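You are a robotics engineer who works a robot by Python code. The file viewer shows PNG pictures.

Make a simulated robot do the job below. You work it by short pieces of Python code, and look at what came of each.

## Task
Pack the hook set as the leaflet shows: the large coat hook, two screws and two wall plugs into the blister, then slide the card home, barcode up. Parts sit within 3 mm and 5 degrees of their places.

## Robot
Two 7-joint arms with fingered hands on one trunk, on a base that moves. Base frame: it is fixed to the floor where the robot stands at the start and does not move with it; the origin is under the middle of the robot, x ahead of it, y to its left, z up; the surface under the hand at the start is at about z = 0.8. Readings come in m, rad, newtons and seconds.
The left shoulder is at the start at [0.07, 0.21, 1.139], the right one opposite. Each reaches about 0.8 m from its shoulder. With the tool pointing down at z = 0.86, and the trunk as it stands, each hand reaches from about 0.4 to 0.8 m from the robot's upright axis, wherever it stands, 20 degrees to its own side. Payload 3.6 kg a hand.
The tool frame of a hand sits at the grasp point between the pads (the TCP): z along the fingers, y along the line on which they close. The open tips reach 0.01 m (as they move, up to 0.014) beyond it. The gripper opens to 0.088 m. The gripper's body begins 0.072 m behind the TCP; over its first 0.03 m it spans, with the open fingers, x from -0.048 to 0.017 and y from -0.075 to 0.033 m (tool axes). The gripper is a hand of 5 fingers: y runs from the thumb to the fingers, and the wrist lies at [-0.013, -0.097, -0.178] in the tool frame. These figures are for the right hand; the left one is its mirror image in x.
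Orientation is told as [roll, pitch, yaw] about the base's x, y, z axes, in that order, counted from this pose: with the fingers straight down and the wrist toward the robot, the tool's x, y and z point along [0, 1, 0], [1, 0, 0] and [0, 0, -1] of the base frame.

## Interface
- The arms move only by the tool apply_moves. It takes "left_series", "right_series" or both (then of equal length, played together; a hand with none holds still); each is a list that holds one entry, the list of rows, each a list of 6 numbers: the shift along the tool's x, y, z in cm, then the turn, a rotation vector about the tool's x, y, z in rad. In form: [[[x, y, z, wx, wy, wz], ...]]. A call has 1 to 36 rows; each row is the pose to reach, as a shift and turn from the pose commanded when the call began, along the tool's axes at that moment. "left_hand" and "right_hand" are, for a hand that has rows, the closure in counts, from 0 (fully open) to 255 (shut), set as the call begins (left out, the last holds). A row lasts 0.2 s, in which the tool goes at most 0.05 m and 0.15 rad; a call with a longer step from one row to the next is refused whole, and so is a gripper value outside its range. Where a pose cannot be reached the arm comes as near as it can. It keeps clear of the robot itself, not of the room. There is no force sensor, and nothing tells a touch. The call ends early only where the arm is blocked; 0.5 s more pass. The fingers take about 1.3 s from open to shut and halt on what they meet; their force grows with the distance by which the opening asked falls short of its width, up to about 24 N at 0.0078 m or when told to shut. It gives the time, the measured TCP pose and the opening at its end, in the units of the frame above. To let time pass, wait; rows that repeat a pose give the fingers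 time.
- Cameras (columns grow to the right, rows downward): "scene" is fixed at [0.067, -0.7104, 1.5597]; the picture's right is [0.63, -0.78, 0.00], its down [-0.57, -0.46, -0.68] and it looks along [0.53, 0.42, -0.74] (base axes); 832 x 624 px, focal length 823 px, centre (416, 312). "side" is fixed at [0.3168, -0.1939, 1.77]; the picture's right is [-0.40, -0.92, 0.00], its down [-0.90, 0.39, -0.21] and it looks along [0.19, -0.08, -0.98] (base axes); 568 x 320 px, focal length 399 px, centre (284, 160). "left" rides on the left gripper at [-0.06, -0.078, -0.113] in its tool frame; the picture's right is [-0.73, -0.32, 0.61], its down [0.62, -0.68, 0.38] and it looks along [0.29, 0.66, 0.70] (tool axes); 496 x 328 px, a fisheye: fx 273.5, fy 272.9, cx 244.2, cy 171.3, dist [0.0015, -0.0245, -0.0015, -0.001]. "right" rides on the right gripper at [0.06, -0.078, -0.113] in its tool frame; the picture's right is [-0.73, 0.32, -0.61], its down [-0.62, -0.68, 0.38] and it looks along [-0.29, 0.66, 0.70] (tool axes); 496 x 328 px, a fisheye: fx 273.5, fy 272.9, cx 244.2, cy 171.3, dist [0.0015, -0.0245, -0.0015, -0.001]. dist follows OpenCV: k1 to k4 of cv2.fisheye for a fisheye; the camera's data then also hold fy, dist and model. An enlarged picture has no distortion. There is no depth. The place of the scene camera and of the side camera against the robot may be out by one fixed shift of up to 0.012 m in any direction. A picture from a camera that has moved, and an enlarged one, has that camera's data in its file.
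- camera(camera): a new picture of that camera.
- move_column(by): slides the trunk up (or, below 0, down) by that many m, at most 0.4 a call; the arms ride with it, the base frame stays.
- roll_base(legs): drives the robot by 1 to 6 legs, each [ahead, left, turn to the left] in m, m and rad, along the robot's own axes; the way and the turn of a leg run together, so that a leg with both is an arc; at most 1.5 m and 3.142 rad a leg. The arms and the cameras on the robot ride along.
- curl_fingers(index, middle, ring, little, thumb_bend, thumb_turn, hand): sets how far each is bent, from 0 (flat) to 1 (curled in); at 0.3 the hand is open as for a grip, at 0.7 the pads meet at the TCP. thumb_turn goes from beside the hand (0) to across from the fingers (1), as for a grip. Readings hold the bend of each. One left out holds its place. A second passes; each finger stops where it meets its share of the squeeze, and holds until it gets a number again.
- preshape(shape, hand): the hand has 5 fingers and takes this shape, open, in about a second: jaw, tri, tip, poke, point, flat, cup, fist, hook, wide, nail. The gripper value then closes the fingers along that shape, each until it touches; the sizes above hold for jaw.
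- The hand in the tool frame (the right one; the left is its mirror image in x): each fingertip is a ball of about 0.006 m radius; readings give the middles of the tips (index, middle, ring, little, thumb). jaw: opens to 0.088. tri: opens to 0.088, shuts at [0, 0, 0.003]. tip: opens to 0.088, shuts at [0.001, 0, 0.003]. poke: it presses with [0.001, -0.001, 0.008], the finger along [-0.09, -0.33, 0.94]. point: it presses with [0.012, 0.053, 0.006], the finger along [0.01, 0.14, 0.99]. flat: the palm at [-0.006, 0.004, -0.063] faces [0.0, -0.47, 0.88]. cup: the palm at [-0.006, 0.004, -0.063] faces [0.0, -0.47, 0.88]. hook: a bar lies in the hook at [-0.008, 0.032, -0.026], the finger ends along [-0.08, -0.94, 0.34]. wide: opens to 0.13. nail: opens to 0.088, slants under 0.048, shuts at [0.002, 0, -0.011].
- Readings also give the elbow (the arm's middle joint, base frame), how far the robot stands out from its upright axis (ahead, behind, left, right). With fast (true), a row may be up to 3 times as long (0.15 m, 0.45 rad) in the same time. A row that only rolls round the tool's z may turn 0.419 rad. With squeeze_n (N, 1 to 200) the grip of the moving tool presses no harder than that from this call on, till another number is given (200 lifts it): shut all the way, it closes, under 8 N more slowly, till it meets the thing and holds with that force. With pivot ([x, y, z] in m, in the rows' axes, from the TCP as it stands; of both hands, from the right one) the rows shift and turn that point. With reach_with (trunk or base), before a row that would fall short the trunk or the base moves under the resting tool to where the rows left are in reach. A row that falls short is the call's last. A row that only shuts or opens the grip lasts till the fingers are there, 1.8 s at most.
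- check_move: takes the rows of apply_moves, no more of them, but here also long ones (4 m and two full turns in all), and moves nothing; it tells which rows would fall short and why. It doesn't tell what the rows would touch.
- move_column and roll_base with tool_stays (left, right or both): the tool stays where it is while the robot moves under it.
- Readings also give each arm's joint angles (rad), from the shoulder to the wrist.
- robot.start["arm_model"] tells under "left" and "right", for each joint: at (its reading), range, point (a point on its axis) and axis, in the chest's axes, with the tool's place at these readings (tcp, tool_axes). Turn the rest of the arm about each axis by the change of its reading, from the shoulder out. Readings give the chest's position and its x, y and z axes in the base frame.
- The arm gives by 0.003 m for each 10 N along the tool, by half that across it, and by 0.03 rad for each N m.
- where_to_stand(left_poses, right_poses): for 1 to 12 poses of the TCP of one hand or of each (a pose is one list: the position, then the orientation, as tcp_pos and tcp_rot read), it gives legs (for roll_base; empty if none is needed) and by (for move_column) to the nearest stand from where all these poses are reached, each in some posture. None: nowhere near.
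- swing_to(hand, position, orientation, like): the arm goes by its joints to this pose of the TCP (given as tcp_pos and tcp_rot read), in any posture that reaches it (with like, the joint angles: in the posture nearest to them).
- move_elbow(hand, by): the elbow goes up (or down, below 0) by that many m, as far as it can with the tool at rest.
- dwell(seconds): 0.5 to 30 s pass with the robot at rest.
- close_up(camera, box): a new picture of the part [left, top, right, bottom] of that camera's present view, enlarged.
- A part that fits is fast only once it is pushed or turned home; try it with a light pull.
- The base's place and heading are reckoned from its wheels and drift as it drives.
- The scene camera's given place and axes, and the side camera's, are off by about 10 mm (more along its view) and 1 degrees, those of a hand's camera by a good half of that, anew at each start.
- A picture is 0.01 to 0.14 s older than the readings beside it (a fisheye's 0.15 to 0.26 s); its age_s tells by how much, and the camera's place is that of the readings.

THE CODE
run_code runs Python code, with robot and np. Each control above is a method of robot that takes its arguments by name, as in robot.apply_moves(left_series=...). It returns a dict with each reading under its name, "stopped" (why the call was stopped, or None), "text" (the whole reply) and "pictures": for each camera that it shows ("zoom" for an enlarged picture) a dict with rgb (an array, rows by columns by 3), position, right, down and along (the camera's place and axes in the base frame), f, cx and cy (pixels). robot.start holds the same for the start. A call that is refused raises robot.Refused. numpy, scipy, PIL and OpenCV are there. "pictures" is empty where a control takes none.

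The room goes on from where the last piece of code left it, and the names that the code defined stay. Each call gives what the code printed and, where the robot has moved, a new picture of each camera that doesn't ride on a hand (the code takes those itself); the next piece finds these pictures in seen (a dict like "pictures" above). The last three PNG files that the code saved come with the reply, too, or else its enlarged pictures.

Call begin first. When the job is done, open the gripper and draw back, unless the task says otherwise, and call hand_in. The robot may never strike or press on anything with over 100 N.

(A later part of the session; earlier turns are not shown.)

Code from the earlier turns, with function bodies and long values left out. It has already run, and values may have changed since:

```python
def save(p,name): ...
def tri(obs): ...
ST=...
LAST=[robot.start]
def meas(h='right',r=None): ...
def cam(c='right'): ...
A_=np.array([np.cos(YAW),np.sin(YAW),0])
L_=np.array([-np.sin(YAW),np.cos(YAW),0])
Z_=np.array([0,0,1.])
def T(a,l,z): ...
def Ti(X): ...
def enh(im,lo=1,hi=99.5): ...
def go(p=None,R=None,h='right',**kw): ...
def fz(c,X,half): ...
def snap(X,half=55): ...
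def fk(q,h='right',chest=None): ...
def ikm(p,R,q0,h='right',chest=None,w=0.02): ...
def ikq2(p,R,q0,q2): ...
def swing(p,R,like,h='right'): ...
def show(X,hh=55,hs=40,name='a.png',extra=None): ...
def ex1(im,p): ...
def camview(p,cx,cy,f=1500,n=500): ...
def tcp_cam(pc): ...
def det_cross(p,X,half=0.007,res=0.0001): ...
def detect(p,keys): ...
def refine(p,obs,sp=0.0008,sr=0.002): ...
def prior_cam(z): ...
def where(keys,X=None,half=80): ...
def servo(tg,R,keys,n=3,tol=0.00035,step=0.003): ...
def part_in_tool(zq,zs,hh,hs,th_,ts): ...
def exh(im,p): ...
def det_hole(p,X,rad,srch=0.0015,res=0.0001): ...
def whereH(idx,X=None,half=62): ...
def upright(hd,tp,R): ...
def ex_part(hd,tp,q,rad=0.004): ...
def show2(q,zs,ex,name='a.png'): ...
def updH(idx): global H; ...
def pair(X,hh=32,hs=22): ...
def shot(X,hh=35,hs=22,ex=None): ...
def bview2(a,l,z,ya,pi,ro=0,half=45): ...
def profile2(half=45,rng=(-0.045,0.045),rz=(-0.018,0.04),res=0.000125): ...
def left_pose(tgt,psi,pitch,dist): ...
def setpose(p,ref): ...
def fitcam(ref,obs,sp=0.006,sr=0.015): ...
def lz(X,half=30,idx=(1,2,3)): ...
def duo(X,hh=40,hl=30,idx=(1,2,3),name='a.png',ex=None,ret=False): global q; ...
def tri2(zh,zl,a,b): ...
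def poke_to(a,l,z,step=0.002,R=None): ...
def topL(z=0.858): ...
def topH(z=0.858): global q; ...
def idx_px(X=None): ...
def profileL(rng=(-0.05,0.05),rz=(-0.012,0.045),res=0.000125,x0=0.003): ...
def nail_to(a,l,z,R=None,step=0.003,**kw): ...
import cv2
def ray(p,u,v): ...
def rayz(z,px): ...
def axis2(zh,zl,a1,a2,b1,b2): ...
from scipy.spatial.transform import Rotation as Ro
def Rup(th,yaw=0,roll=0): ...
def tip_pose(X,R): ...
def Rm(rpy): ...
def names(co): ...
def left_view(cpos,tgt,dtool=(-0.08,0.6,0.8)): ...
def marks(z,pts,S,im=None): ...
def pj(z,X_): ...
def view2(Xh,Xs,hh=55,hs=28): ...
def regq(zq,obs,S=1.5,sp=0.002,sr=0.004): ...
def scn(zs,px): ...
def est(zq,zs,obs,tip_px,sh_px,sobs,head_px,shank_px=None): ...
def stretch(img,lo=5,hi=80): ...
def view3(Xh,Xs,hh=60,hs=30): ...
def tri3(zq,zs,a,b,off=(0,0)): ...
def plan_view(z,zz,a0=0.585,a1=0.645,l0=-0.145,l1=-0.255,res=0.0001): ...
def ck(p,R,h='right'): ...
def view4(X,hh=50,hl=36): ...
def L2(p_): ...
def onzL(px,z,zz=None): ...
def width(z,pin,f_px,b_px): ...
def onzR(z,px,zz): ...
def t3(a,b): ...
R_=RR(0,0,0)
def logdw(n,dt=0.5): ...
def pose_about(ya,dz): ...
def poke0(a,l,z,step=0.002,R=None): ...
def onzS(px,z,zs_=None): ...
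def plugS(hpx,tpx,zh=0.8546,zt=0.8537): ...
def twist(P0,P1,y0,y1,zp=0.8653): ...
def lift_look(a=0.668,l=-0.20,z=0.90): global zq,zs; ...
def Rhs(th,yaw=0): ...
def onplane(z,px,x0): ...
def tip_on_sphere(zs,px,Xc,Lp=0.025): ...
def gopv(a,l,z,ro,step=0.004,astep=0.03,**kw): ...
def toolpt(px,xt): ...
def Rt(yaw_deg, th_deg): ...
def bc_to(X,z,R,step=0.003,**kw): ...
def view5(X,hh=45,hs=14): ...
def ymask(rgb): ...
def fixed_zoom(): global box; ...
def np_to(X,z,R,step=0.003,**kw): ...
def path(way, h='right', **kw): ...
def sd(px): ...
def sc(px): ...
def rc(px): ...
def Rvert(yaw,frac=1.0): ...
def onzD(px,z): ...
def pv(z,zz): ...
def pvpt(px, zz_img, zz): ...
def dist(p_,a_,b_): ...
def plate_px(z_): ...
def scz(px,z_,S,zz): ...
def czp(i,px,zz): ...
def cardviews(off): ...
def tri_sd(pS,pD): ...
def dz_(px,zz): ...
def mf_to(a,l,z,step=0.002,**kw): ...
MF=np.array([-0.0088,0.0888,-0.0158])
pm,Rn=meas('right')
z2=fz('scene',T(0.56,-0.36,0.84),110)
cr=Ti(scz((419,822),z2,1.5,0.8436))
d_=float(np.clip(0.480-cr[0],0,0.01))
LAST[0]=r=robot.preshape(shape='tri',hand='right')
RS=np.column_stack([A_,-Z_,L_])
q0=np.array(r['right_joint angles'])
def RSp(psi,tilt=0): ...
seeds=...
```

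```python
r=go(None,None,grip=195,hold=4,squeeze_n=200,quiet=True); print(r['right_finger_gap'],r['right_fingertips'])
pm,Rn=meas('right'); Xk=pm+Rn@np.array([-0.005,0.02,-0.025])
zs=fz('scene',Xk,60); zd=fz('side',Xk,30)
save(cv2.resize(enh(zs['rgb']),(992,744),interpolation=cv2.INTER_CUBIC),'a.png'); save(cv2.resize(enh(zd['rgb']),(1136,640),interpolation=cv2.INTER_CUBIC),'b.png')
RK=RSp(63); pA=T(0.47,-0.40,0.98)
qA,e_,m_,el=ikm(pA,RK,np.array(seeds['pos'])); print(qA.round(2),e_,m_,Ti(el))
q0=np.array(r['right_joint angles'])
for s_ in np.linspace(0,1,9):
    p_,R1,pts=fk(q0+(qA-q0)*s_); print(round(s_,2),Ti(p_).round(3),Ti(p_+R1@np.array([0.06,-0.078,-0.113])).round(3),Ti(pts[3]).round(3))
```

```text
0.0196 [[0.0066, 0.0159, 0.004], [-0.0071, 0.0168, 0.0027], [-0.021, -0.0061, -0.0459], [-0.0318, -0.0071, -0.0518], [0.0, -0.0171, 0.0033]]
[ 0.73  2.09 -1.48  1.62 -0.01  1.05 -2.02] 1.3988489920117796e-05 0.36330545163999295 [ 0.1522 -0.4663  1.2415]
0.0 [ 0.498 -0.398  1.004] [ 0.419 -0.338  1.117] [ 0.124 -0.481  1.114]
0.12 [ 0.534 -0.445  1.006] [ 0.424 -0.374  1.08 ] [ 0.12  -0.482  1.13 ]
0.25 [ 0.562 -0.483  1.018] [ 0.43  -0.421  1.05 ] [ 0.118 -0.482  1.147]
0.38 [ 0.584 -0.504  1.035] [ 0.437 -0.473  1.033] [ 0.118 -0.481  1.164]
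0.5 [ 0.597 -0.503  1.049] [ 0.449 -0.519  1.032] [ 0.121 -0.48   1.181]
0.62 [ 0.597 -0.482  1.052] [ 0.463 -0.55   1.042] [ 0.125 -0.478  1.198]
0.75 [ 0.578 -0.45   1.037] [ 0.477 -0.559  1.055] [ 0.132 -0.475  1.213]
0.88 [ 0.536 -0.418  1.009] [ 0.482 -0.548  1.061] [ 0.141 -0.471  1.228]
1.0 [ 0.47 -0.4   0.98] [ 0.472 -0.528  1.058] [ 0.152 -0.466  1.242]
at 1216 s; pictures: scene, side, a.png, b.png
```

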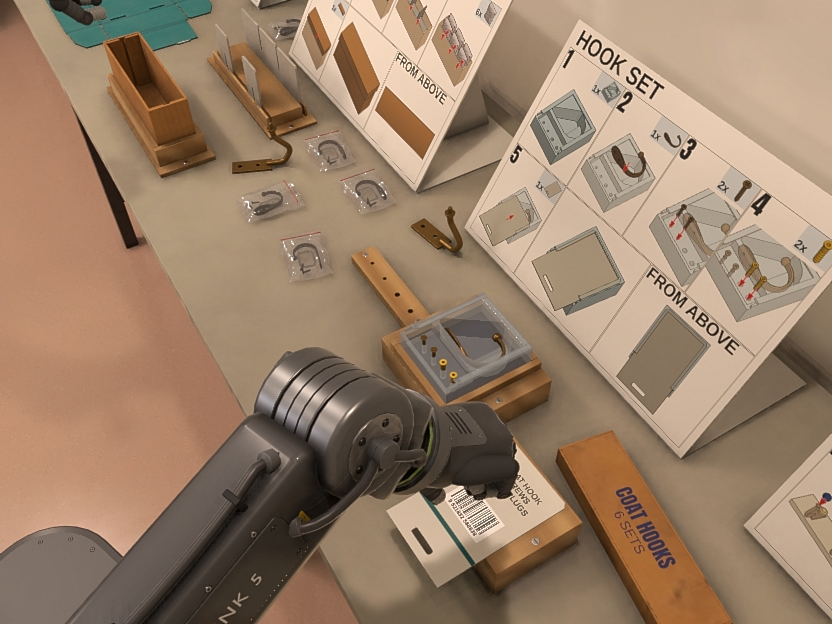

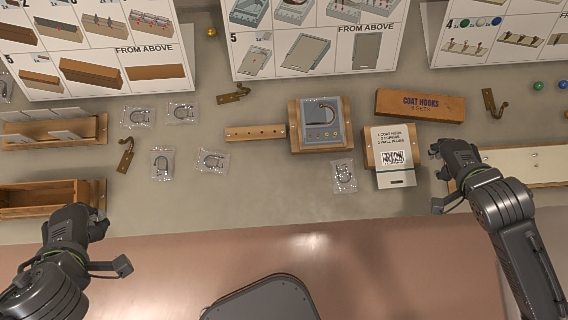

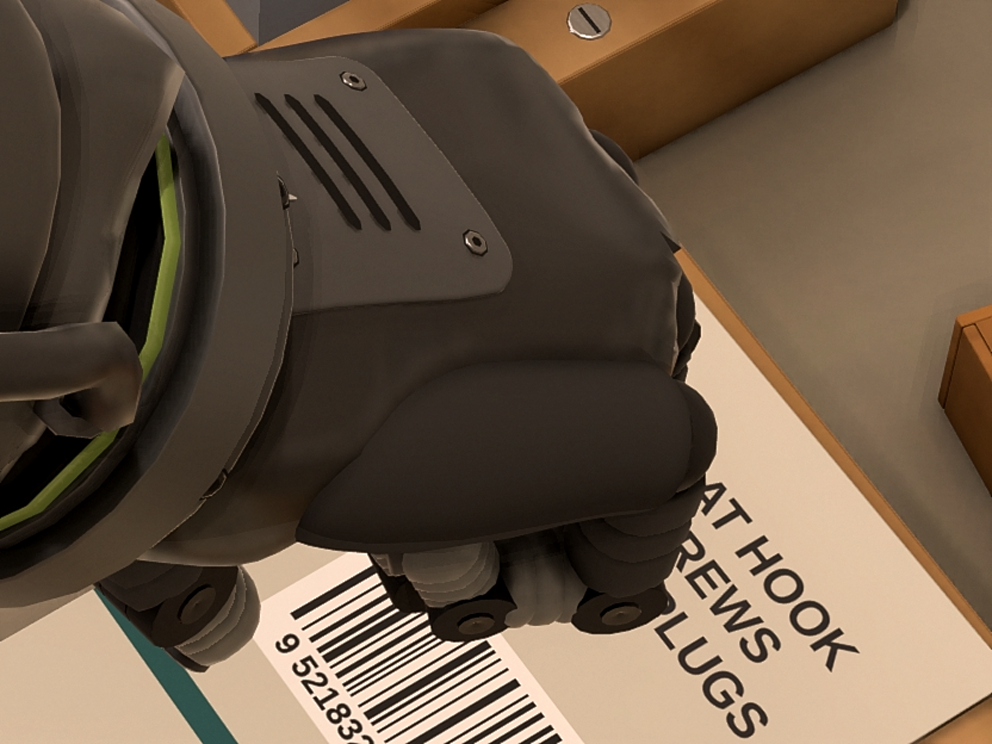

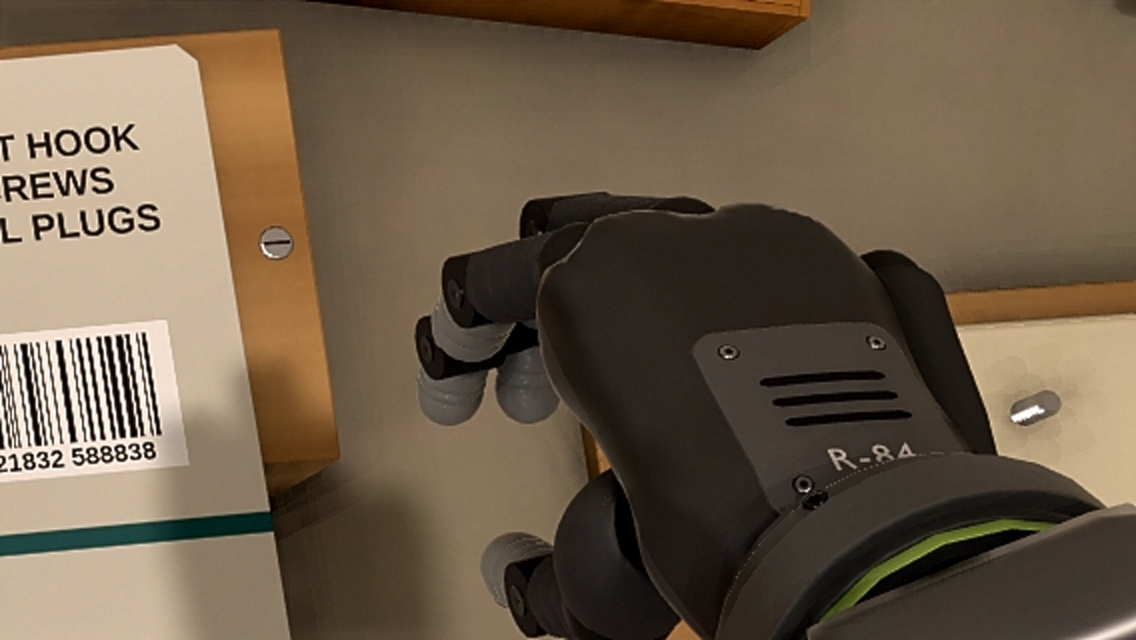

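```python
def tl(px,zt):
    o_,d_=ray(zd,px[0]/2,px[1]/2); o2=Rn.T@(o_-pm); d2=Rn.T@d_; return ((o2+d2*(zt-o2[2])/d2[2])*1e3).round(1)
print('mid tip',tl((528,392),0.004),'idx tip',tl((450,393),0.004),'mid PIP back',tl((570,195),-0.022),tl((570,195),-0.028),'MCP back',tl((750,205),-0.058))
r=swing(pA,RK,qA)
print(ck(T(0.48,-0.425,0.86),RK),ck(T(0.502,-0.387,0.843),RK))
z2=fz('scene',T(0.55,-0.36,0.84),110); save(cv2.resize(enh(z2['rgb']),(1248,936),interpolation=cv2.INTER_CUBIC),'a.png')
save(cv2.resize(cam()['rgb'],(992,656)),'b.png')
```

```text
mid tip [-7.2 13.8  4. ] idx tip [ 7.4 14.7  4. ] mid PIP back [ -9.7  44.5 -22. ] [ -7.   43.1 -28. ] MCP back [-24.7  31.8 -58. ]
code272:4: UserWarning: Gimbal lock detected. Setting third angle to zero since it is not possible to uniquely determine all angles.
  r=swing(pA,RK,qA)
None [0.3066, -0.5364, 0.9792] [-1.811, 1.569, 2.084] [0.749, 2.103, -1.491, 1.632, -0.021, 1.051, -2.012] [-0.0145, -0.4882, 1.2441]
ok ok
at 1219 s; pictures: scene, side, a.png, b.png
```

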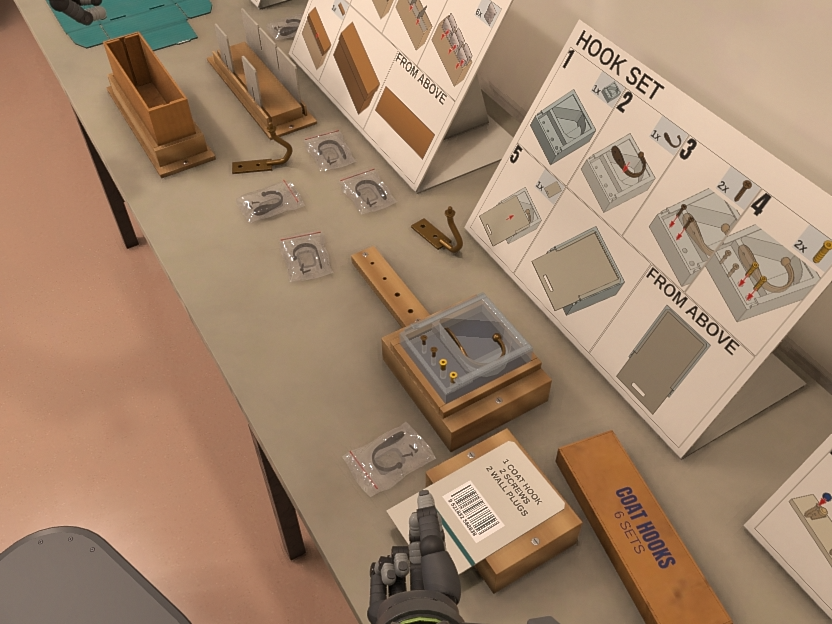

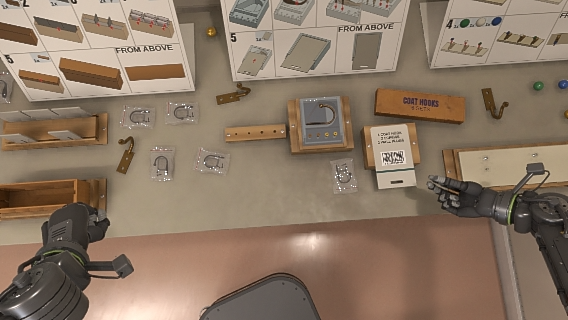

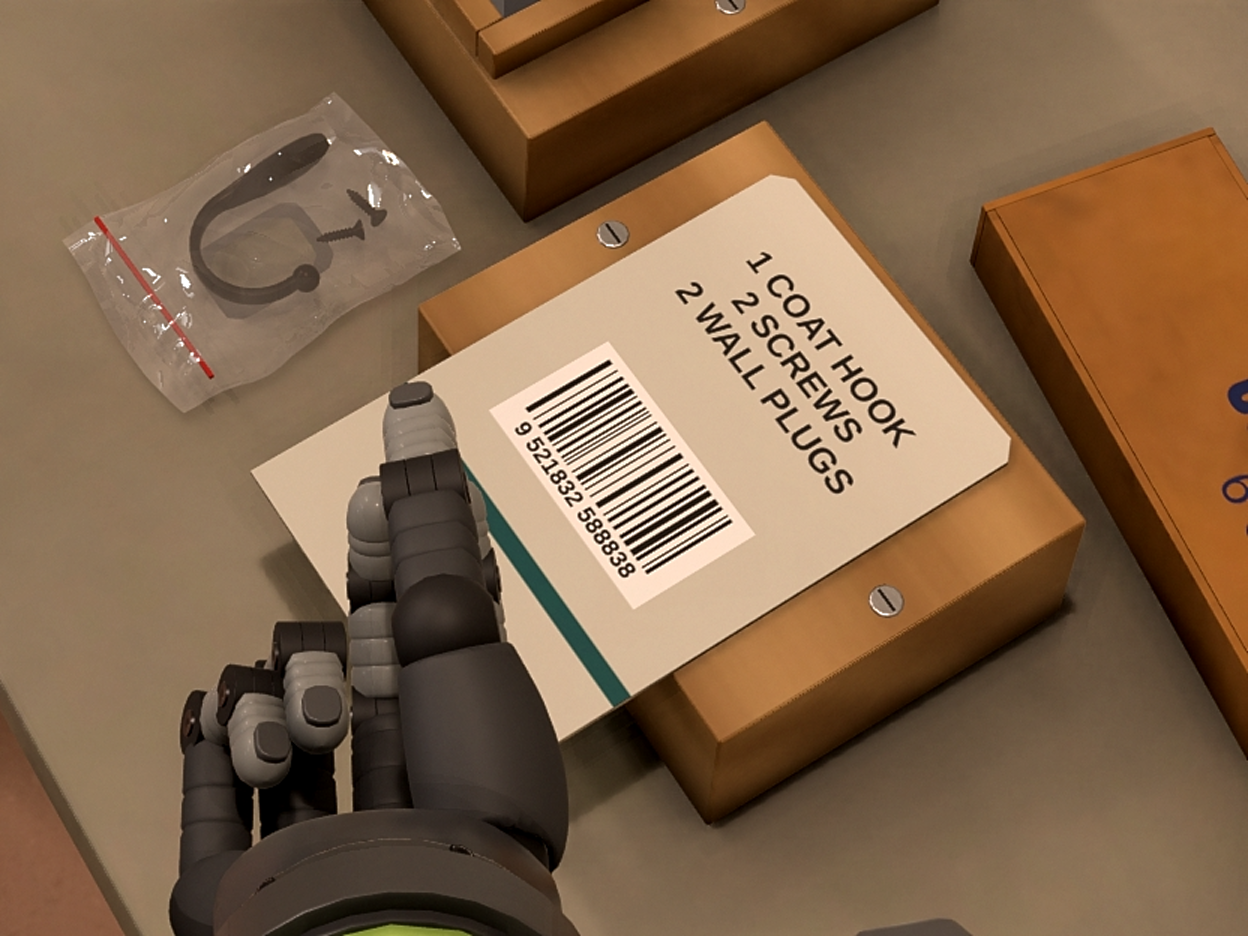

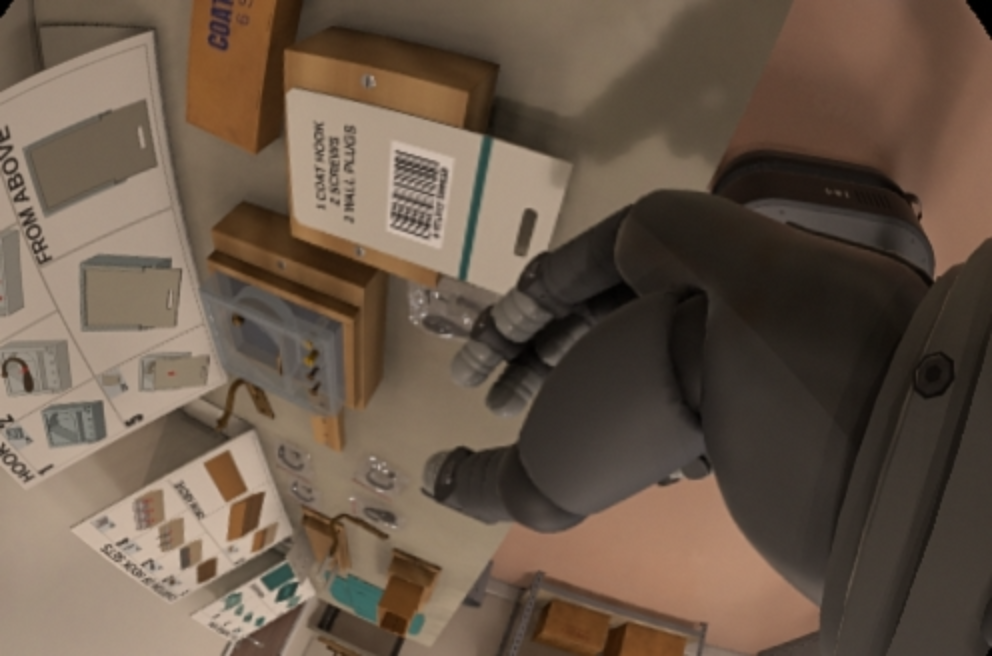

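```python
ZC=0.8436
RL=scz((250,471),z2,1.5,ZC); FLa=scz((772,175),z2,1.5,ZC); FRb=scz((1008,463),z2,1.5,ZC); print(Ti(RL),Ti(FLa),Ti(FRb))
ua=(FLa-RL); ua[2]=0; ua/=np.linalg.norm(ua); ul=np.cross(Z_,ua); yawc=np.degrees(np.arctan2(Ti(ua)[1],Ti(ua)[0])); print('card yaw',yawc)
RRc=RL-ul*0.090
PP=RRc+ua*0.021+ul*0.019; PP[2]=ZC-0.0005; print('pinch',Ti(PP))
TB=np.array([0.0,-0.0005,0.0045])
RK=RSp(63+yawc)
def tb_to(X,R,step=0.003,**kw): return go(X-R@TB,R,step=step,quiet=True,**kw)
zt=RK[:,2]
r=tb_to(PP-zt*0.042+[0,0,0.05],RK,0.02,grip=212); print(r['right_finger_gap'],r['right_fingertips'],r['right_joint angles'])
r=tb_to(PP-zt*0.042+[0,0,0.012],RK,0.008)
r=tb_to(PP-zt*0.036+[0,0,0.004],RK,0.003); pm,Rn=meas('right'); print(Ti(pm+Rn@TB),Ti(PP),r['right_joint angles'])
Xv=PP-zt*0.025
zq,zs=view2(Xv+[0,0,-0.008],Xv,65,50)
zd=fz('side',Xv,30); save(cv2.resize(enh(zd['rgb']),(1136,640),interpolation=cv2.INTER_CUBIC),'b.png')
```

```text
[ 0.476  -0.3183  0.8436] [ 0.6228 -0.3158  0.8436] [ 0.6241 -0.4061  0.8436]
card yaw 0.9792047587035543
pinch [ 0.4982 -0.389   0.8431]
0.0154 [[0.0072, 0.0127, 0.0029], [-0.0073, 0.0133, 0.0029], [-0.0211, -0.0054, -0.0474], [-0.0295, -0.0077, -0.0524], [0.0004, -0.0145, 0.0013]] [0.806, 1.857, -1.721, 1.34, 0.066, 1.117, -2.22]
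[ 0.4839 -0.4227  0.8484] [ 0.4982 -0.389   0.8431] [0.806, 1.742, -1.824, 1.255, 0.164, 1.098, -2.327]
at 1224 s; pictures: scene, side, a.png, b.png
```

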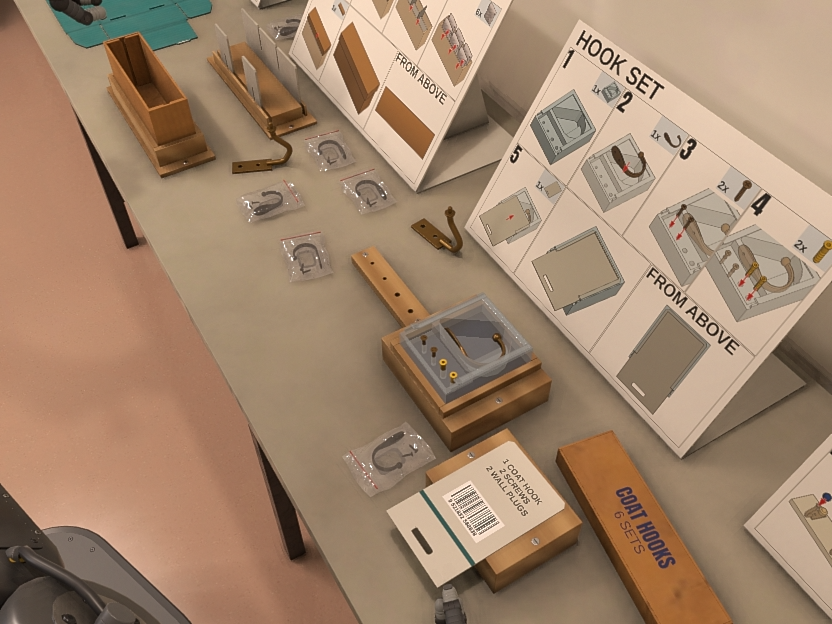

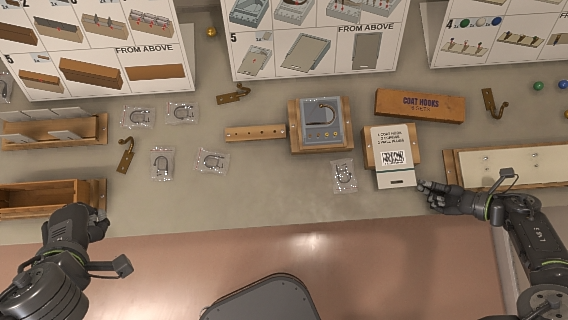

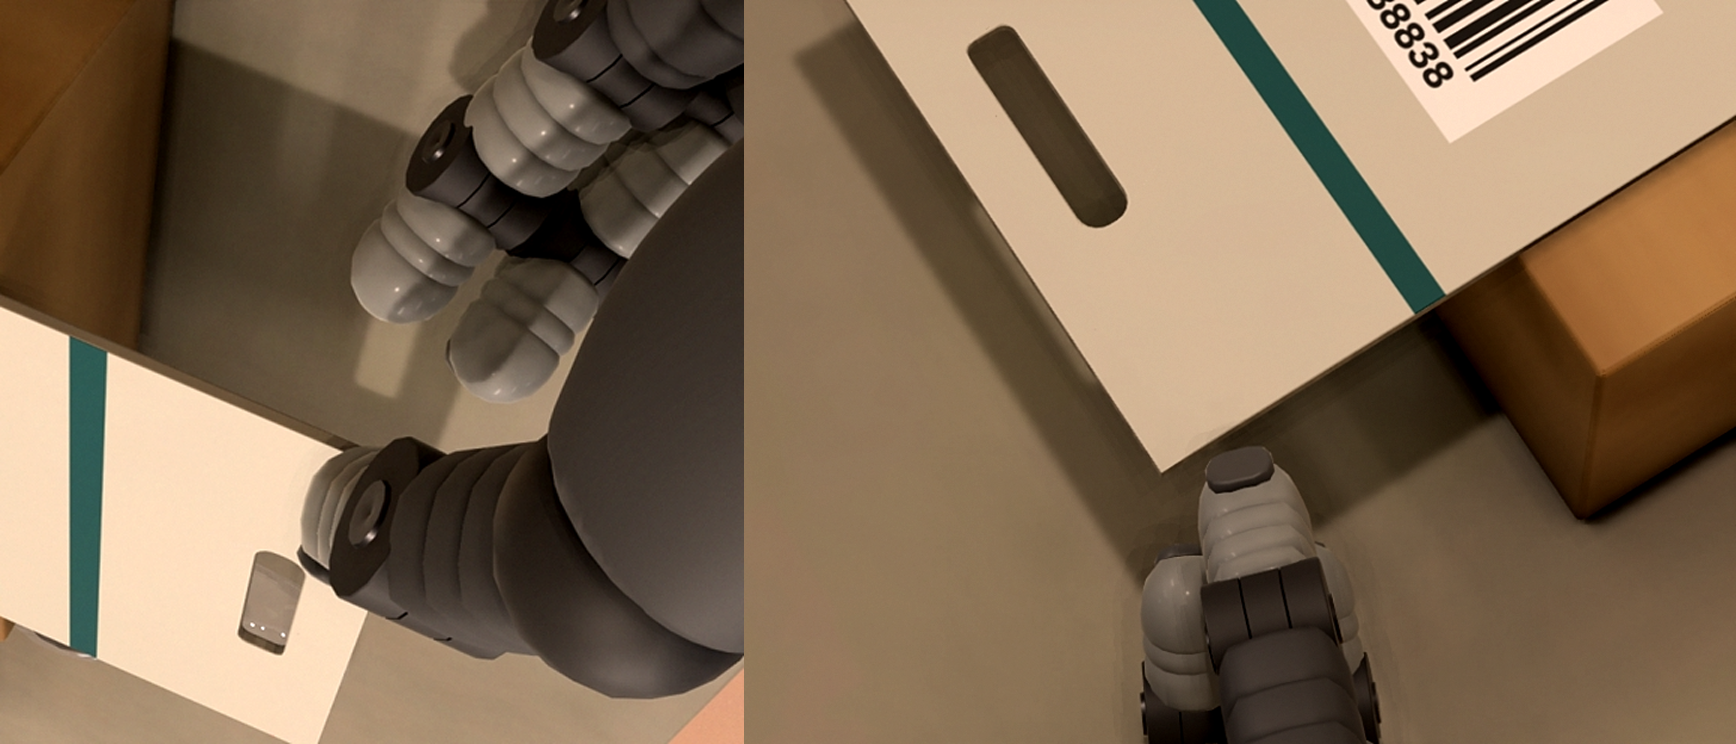

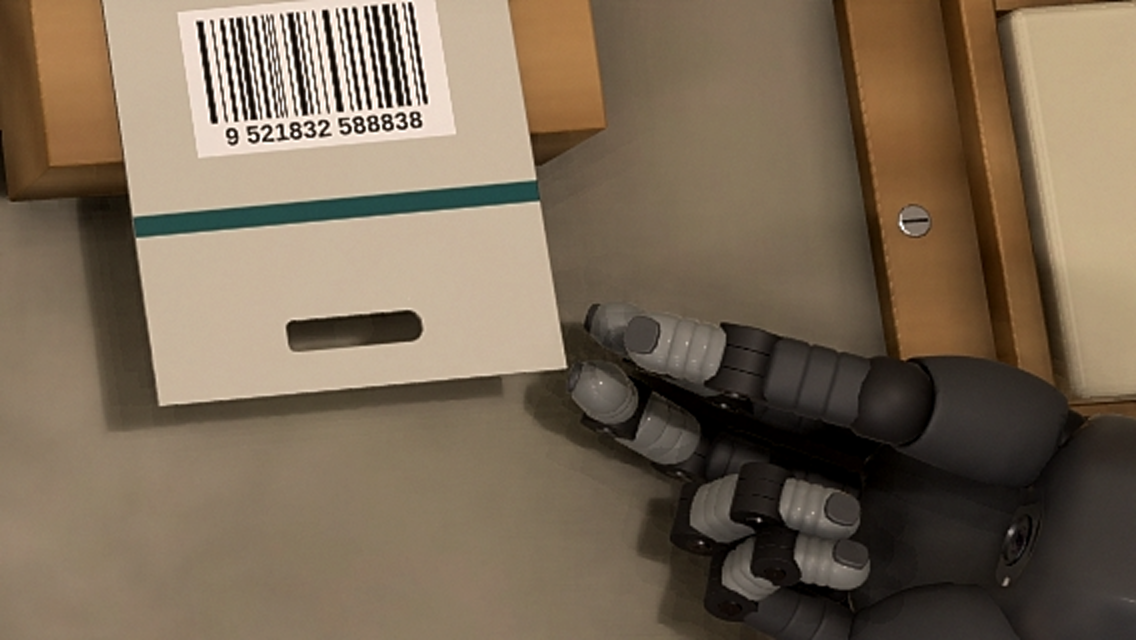

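```python
S_=lambda px:(zs,*scn(zs,px)); D_=lambda px:(zd,px[0]/2,px[1]/2)
for nm,o in [('mid ball sd+sc',[D_((602,390)),S_((1187,603))]),('mid ball rc+sd',[D_((602,390)),rc((502,351))]),('idx ball rc+sd',[D_((617,331)),rc((400,273))]),
             ('corner',[D_((567,369)),S_((1160,472))]),('stripe sd+sc',[D_((539,201)),S_((1417,314))]),('stripe rc+sd',[D_((539,201)),rc((106,351))]),('thumb nail',[D_((643,335)),S_((1240,469))])]:
    X_,e=tri(o); print(nm,(Ti(X_)*1e3).round(1),e)
ft=np.array(LAST[0]['right_fingertips']); print([ (Ti(pm+Rn@ft[i_])*1e3).round(1) for i_ in (0,1,4)])
```

```text
mid ball sd+sc [ 473.8 -420.   832.1] [0.62, 0.62]
mid ball rc+sd [ 474.  -419.2  833.7] [0.96, 0.96]
idx ball rc+sd [ 487.1 -424.7  833.4] [1.16, 1.16]
corner [ 477.3 -408.6  844.1] [0.26, 0.26]
stripe sd+sc [ 515.1 -408.   843.8] [0.37, 0.37]
stripe rc+sd [ 514.8 -407.1  846.3] [0.51, 0.51]
thumb nail [ 481.2 -419.6  862.4] [0.29, 0.29]
[array([ 489.6, -427.2,  835.2]), array([ 476.6, -420.9,  834.6]), array([ 482.9, -425.8,  862.4])]
at 1224 s; pictures: none, as the robot has not moved
```

```python
PPc=PP+T(0.0012,0,0)
r=tb_to(PPc+[0,0,0.0035],RK,0.003); pm,Rn=meas('right'); print(Ti(pm+Rn@TB),Ti(PP),r['right_fingertips'])
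zq,zs=view2(PP+[0,0,-0.004],PP,65,50)
zd=fz('side',PP,30); save(cv2.resize(enh(zd['rgb']),(1136,640),interpolation=cv2.INTER_CUBIC),'b.png')
```

```text
[ 0.4992 -0.3894  0.8467] [ 0.4982 -0.389   0.8431] [[0.0072, 0.0127, 0.0029], [-0.0073, 0.0133, 0.0029], [-0.0211, -0.0054, -0.0474], [-0.0295, -0.0077, -0.0524], [0.0004, -0.0145, 0.0013]]
at 1227 s; pictures: scene, side, a.png, b.png
```

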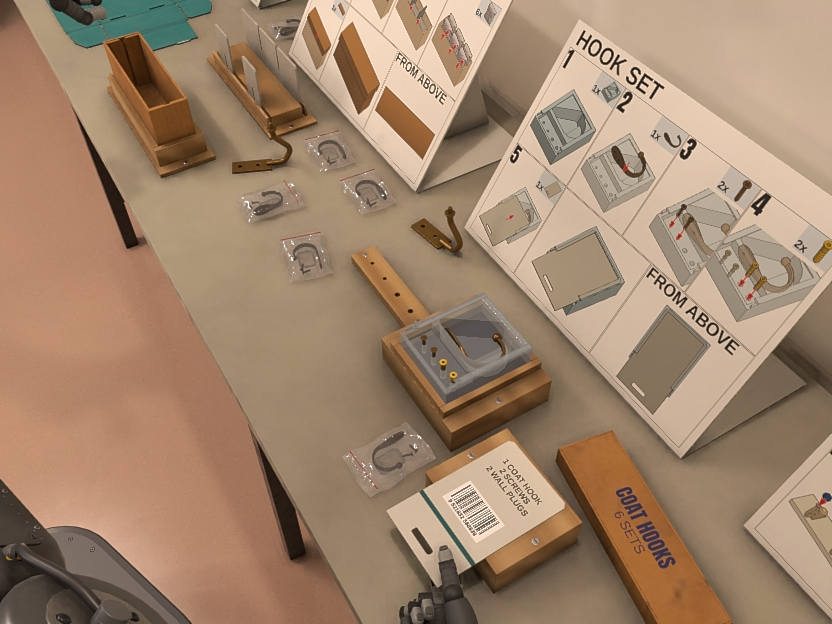

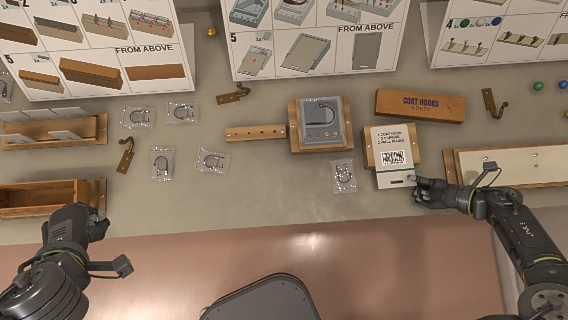

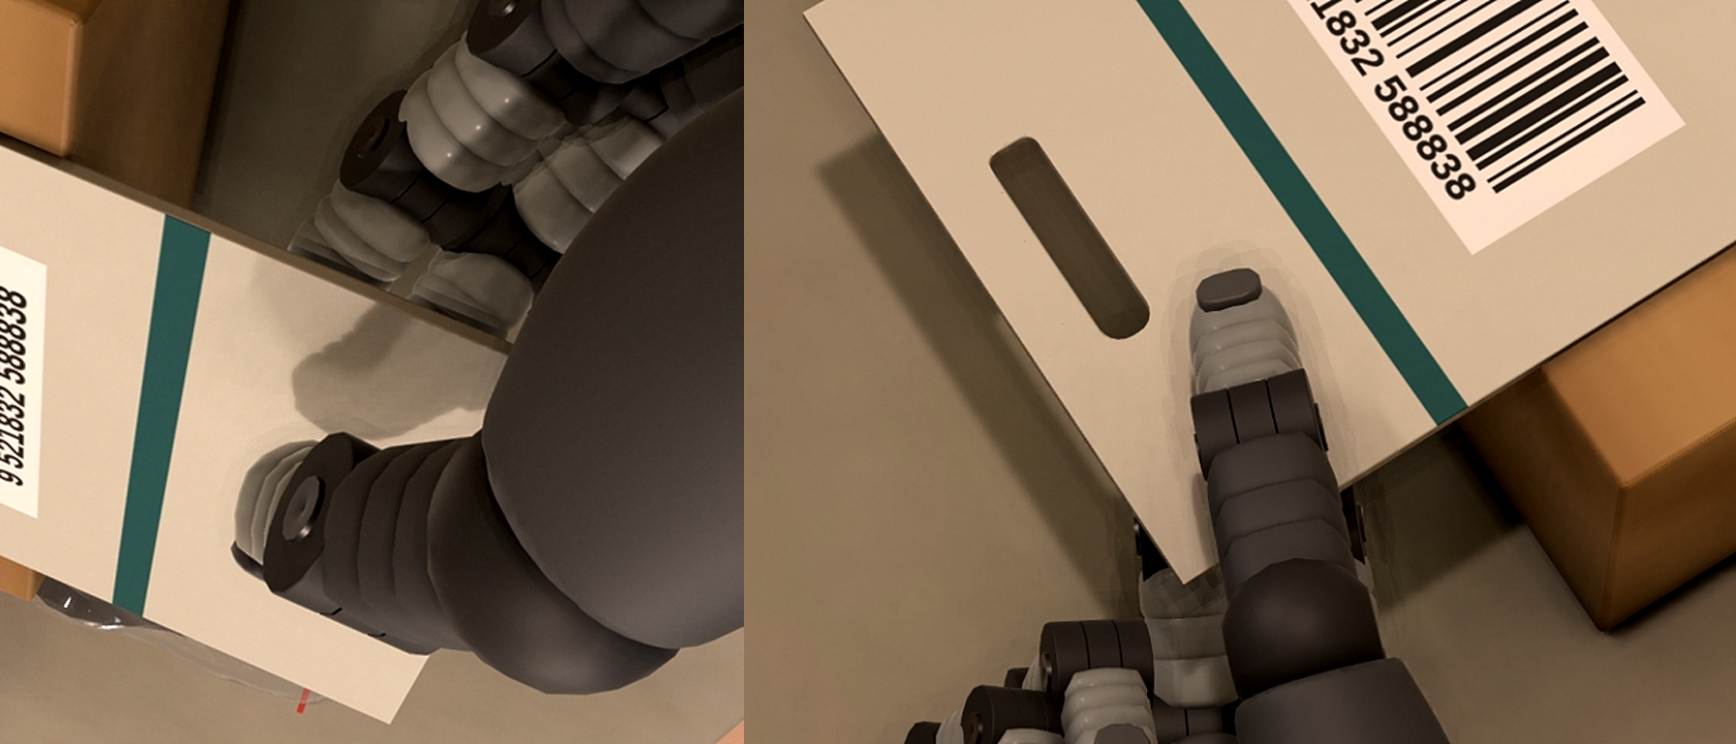

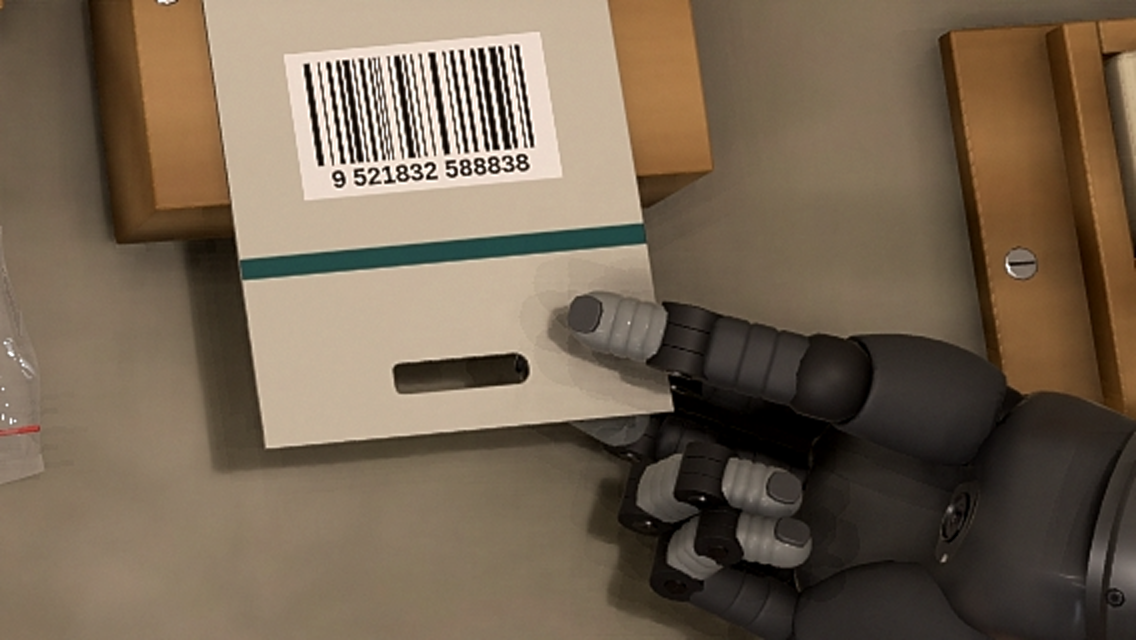

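```python
r=tb_to(PPc+[0,0,0.0015],RK,0.0007,grip=232,hold=2,squeeze_n=14); print(r['right_finger_gap'],r['right_fingertips'])
r=go(None,None,grip=255,hold=5,quiet=True); print(r['right_finger_gap'],r['right_fingertips'],r['clock'])
def cardshots(Xc,hs=100,hd=40):
    global zs,zd
    robot.dwell(seconds=0.5)
    zs=fz('scene',Xc,hs); zd=fz('side',Xc,hd)
    save(cv2.resize(enh(zs['rgb']),(1248,936),interpolation=cv2.INTER_CUBIC),'a.png'); save(cv2.resize(enh(zd['rgb']),(1704,960),interpolation=cv2.INTER_CUBIC),'b.png')
cardshots(T(0.55,-0.362,0.845))
```

```text
0.0082 [[0.0072, 0.0103, 0.003], [-0.0072, 0.0096, 0.004], [-0.0211, -0.0054, -0.0474], [-0.0307, -0.007, -0.0521], [0.0004, -0.0106, 0.0008]]
0.0003 [[0.0062, 0.0038, 0.0036], [-0.0069, 0.0044, 0.0031], [-0.0213, -0.0056, -0.0514], [-0.03, -0.0063, -0.0569], [0.0001, -0.0049, 0.0017]] 1230.7
at 1231 s; pictures: scene, side, a.png, b.png
```

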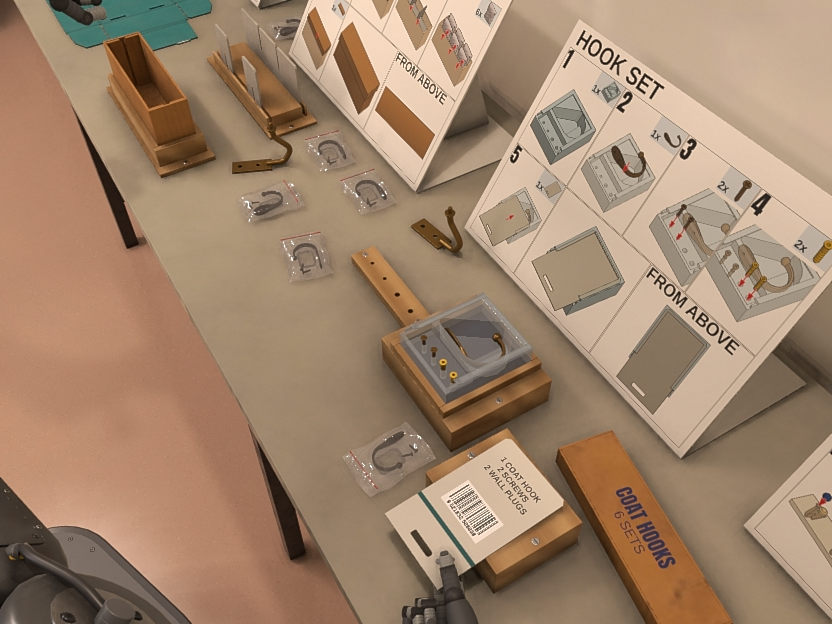

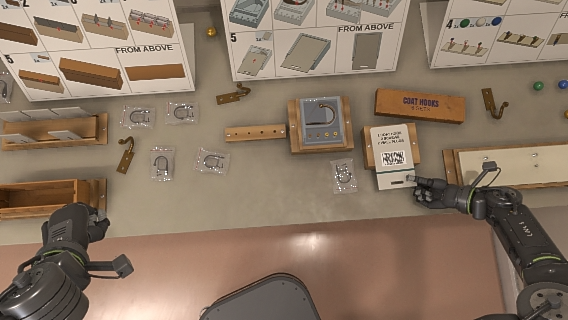

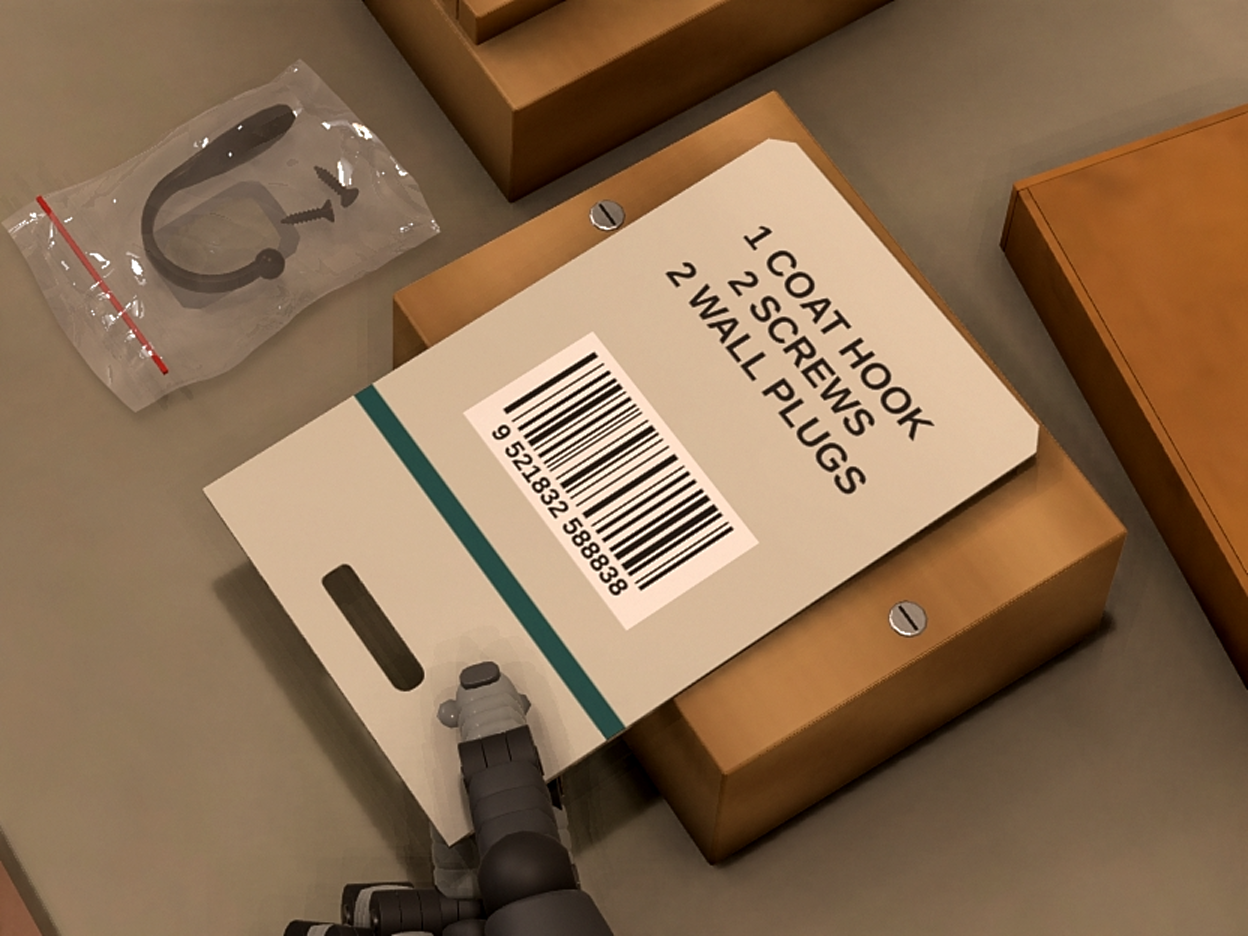

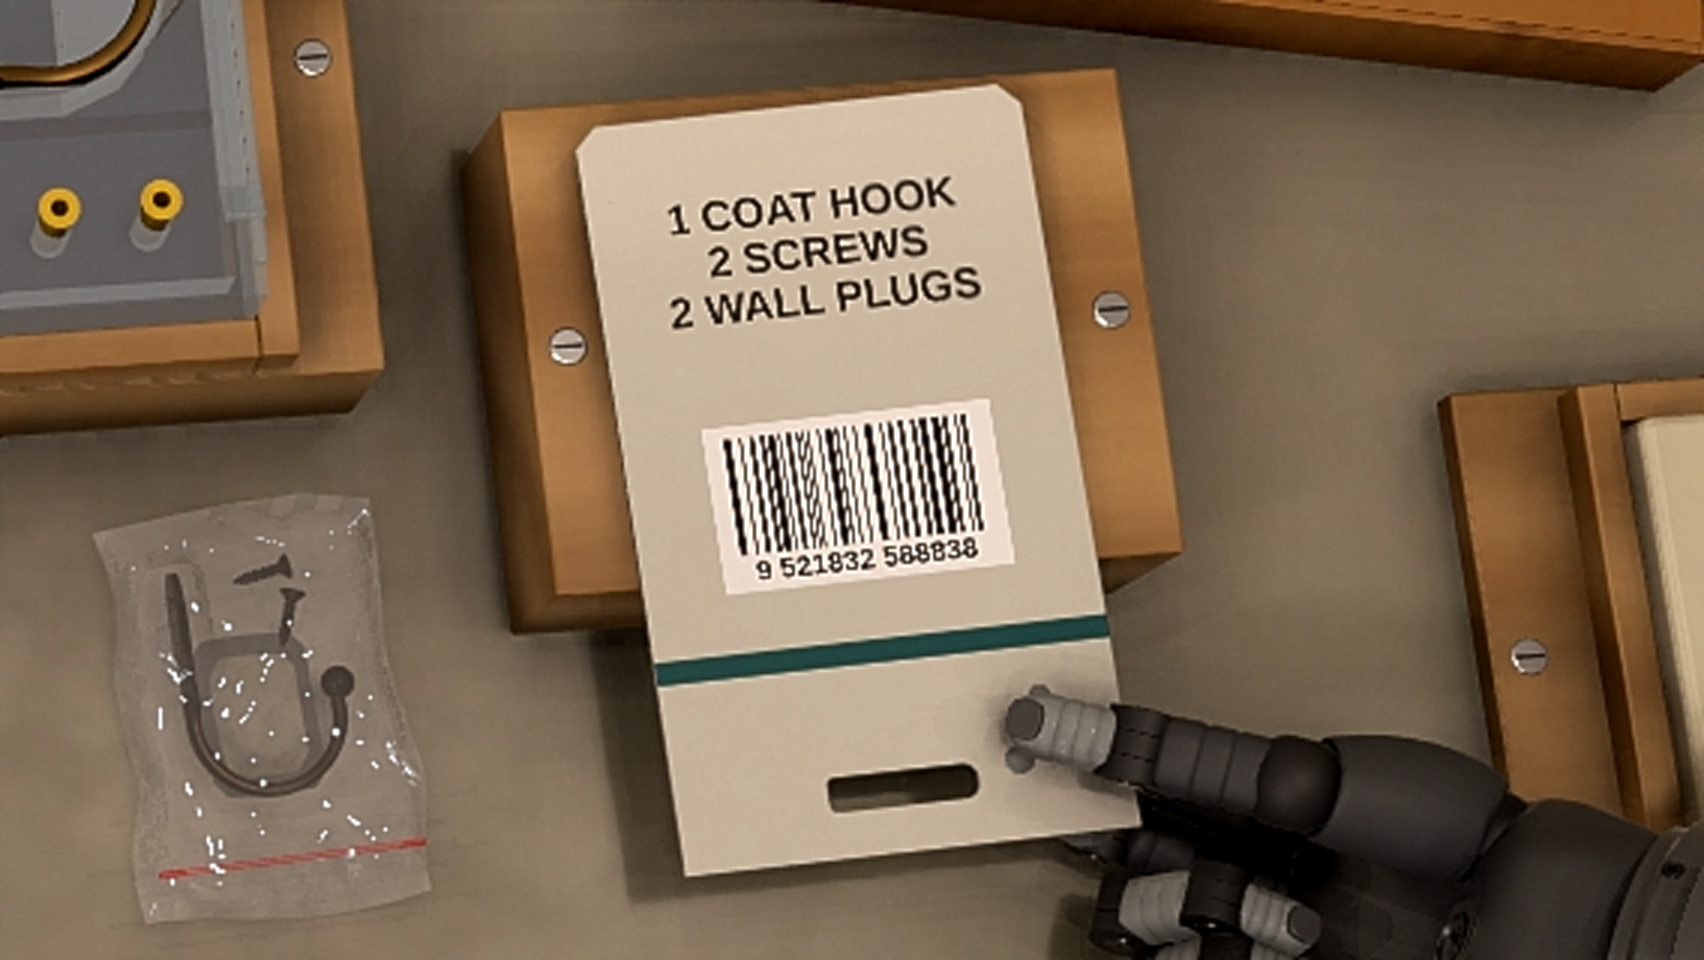

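```python
r=go(ST['right']['p']+[0,0,0.015],RK,step=0.002,quiet=True); print(r['right_finger_gap'],r['right_fingertips'],r['clock'])
XC=T(0.55,-0.362,0.858)
robot.dwell(seconds=0.5); z1=fz('scene',XC,100)
robot.dwell(seconds=5)
cardshots(XC); pm,Rn=meas('right')
def cardpoly(z_,S=1):
    g=z_['rgb'].astype(float); sat=(g.max(2)-g.min(2))/(g.max(2)+1); m_=((sat<0.27)&(g.max(2)>0.72*np.percentile(g.max(2),90))).astype(np.uint8)
    m_=cv2.morphologyEx(m_,cv2.MORPH_OPEN,np.ones((3,3)))
    cs,_=cv2.findContours(m_,cv2.RETR_EXTERNAL,cv2.CHAIN_APPROX_NONE); c_=cv2.convexHull(np.vstack([c1 for c1 in cs if cv2.contourArea(c1)>1500]))
    return cv2.approxPolyDP(c_,2.0,True)[:,0]*S
print(cardpoly(z1,1.5).tolist()); print(cardpoly(zs,1.5).tolist())
```

```text
0.0003 [[0.0062, 0.0038, 0.0036], [-0.0069, 0.0044, 0.0031], [-0.0212, -0.0039, -0.0546], [-0.0315, -0.005, -0.0587], [0.0001, -0.0049, 0.0017]] 1233.3
[[1032.0, 429.0], [1026.0, 459.0], [447.0, 844.5], [442.5, 844.5], [190.5, 486.0], [190.5, 481.5], [757.5, 139.5], [787.5, 144.0]]
[[1032.0, 429.0], [1026.0, 459.0], [447.0, 844.5], [442.5, 844.5], [190.5, 486.0], [190.5, 481.5], [756.0, 139.5], [784.5, 142.5]]
at 1239 s; pictures: scene, side, a.png, b.png
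```

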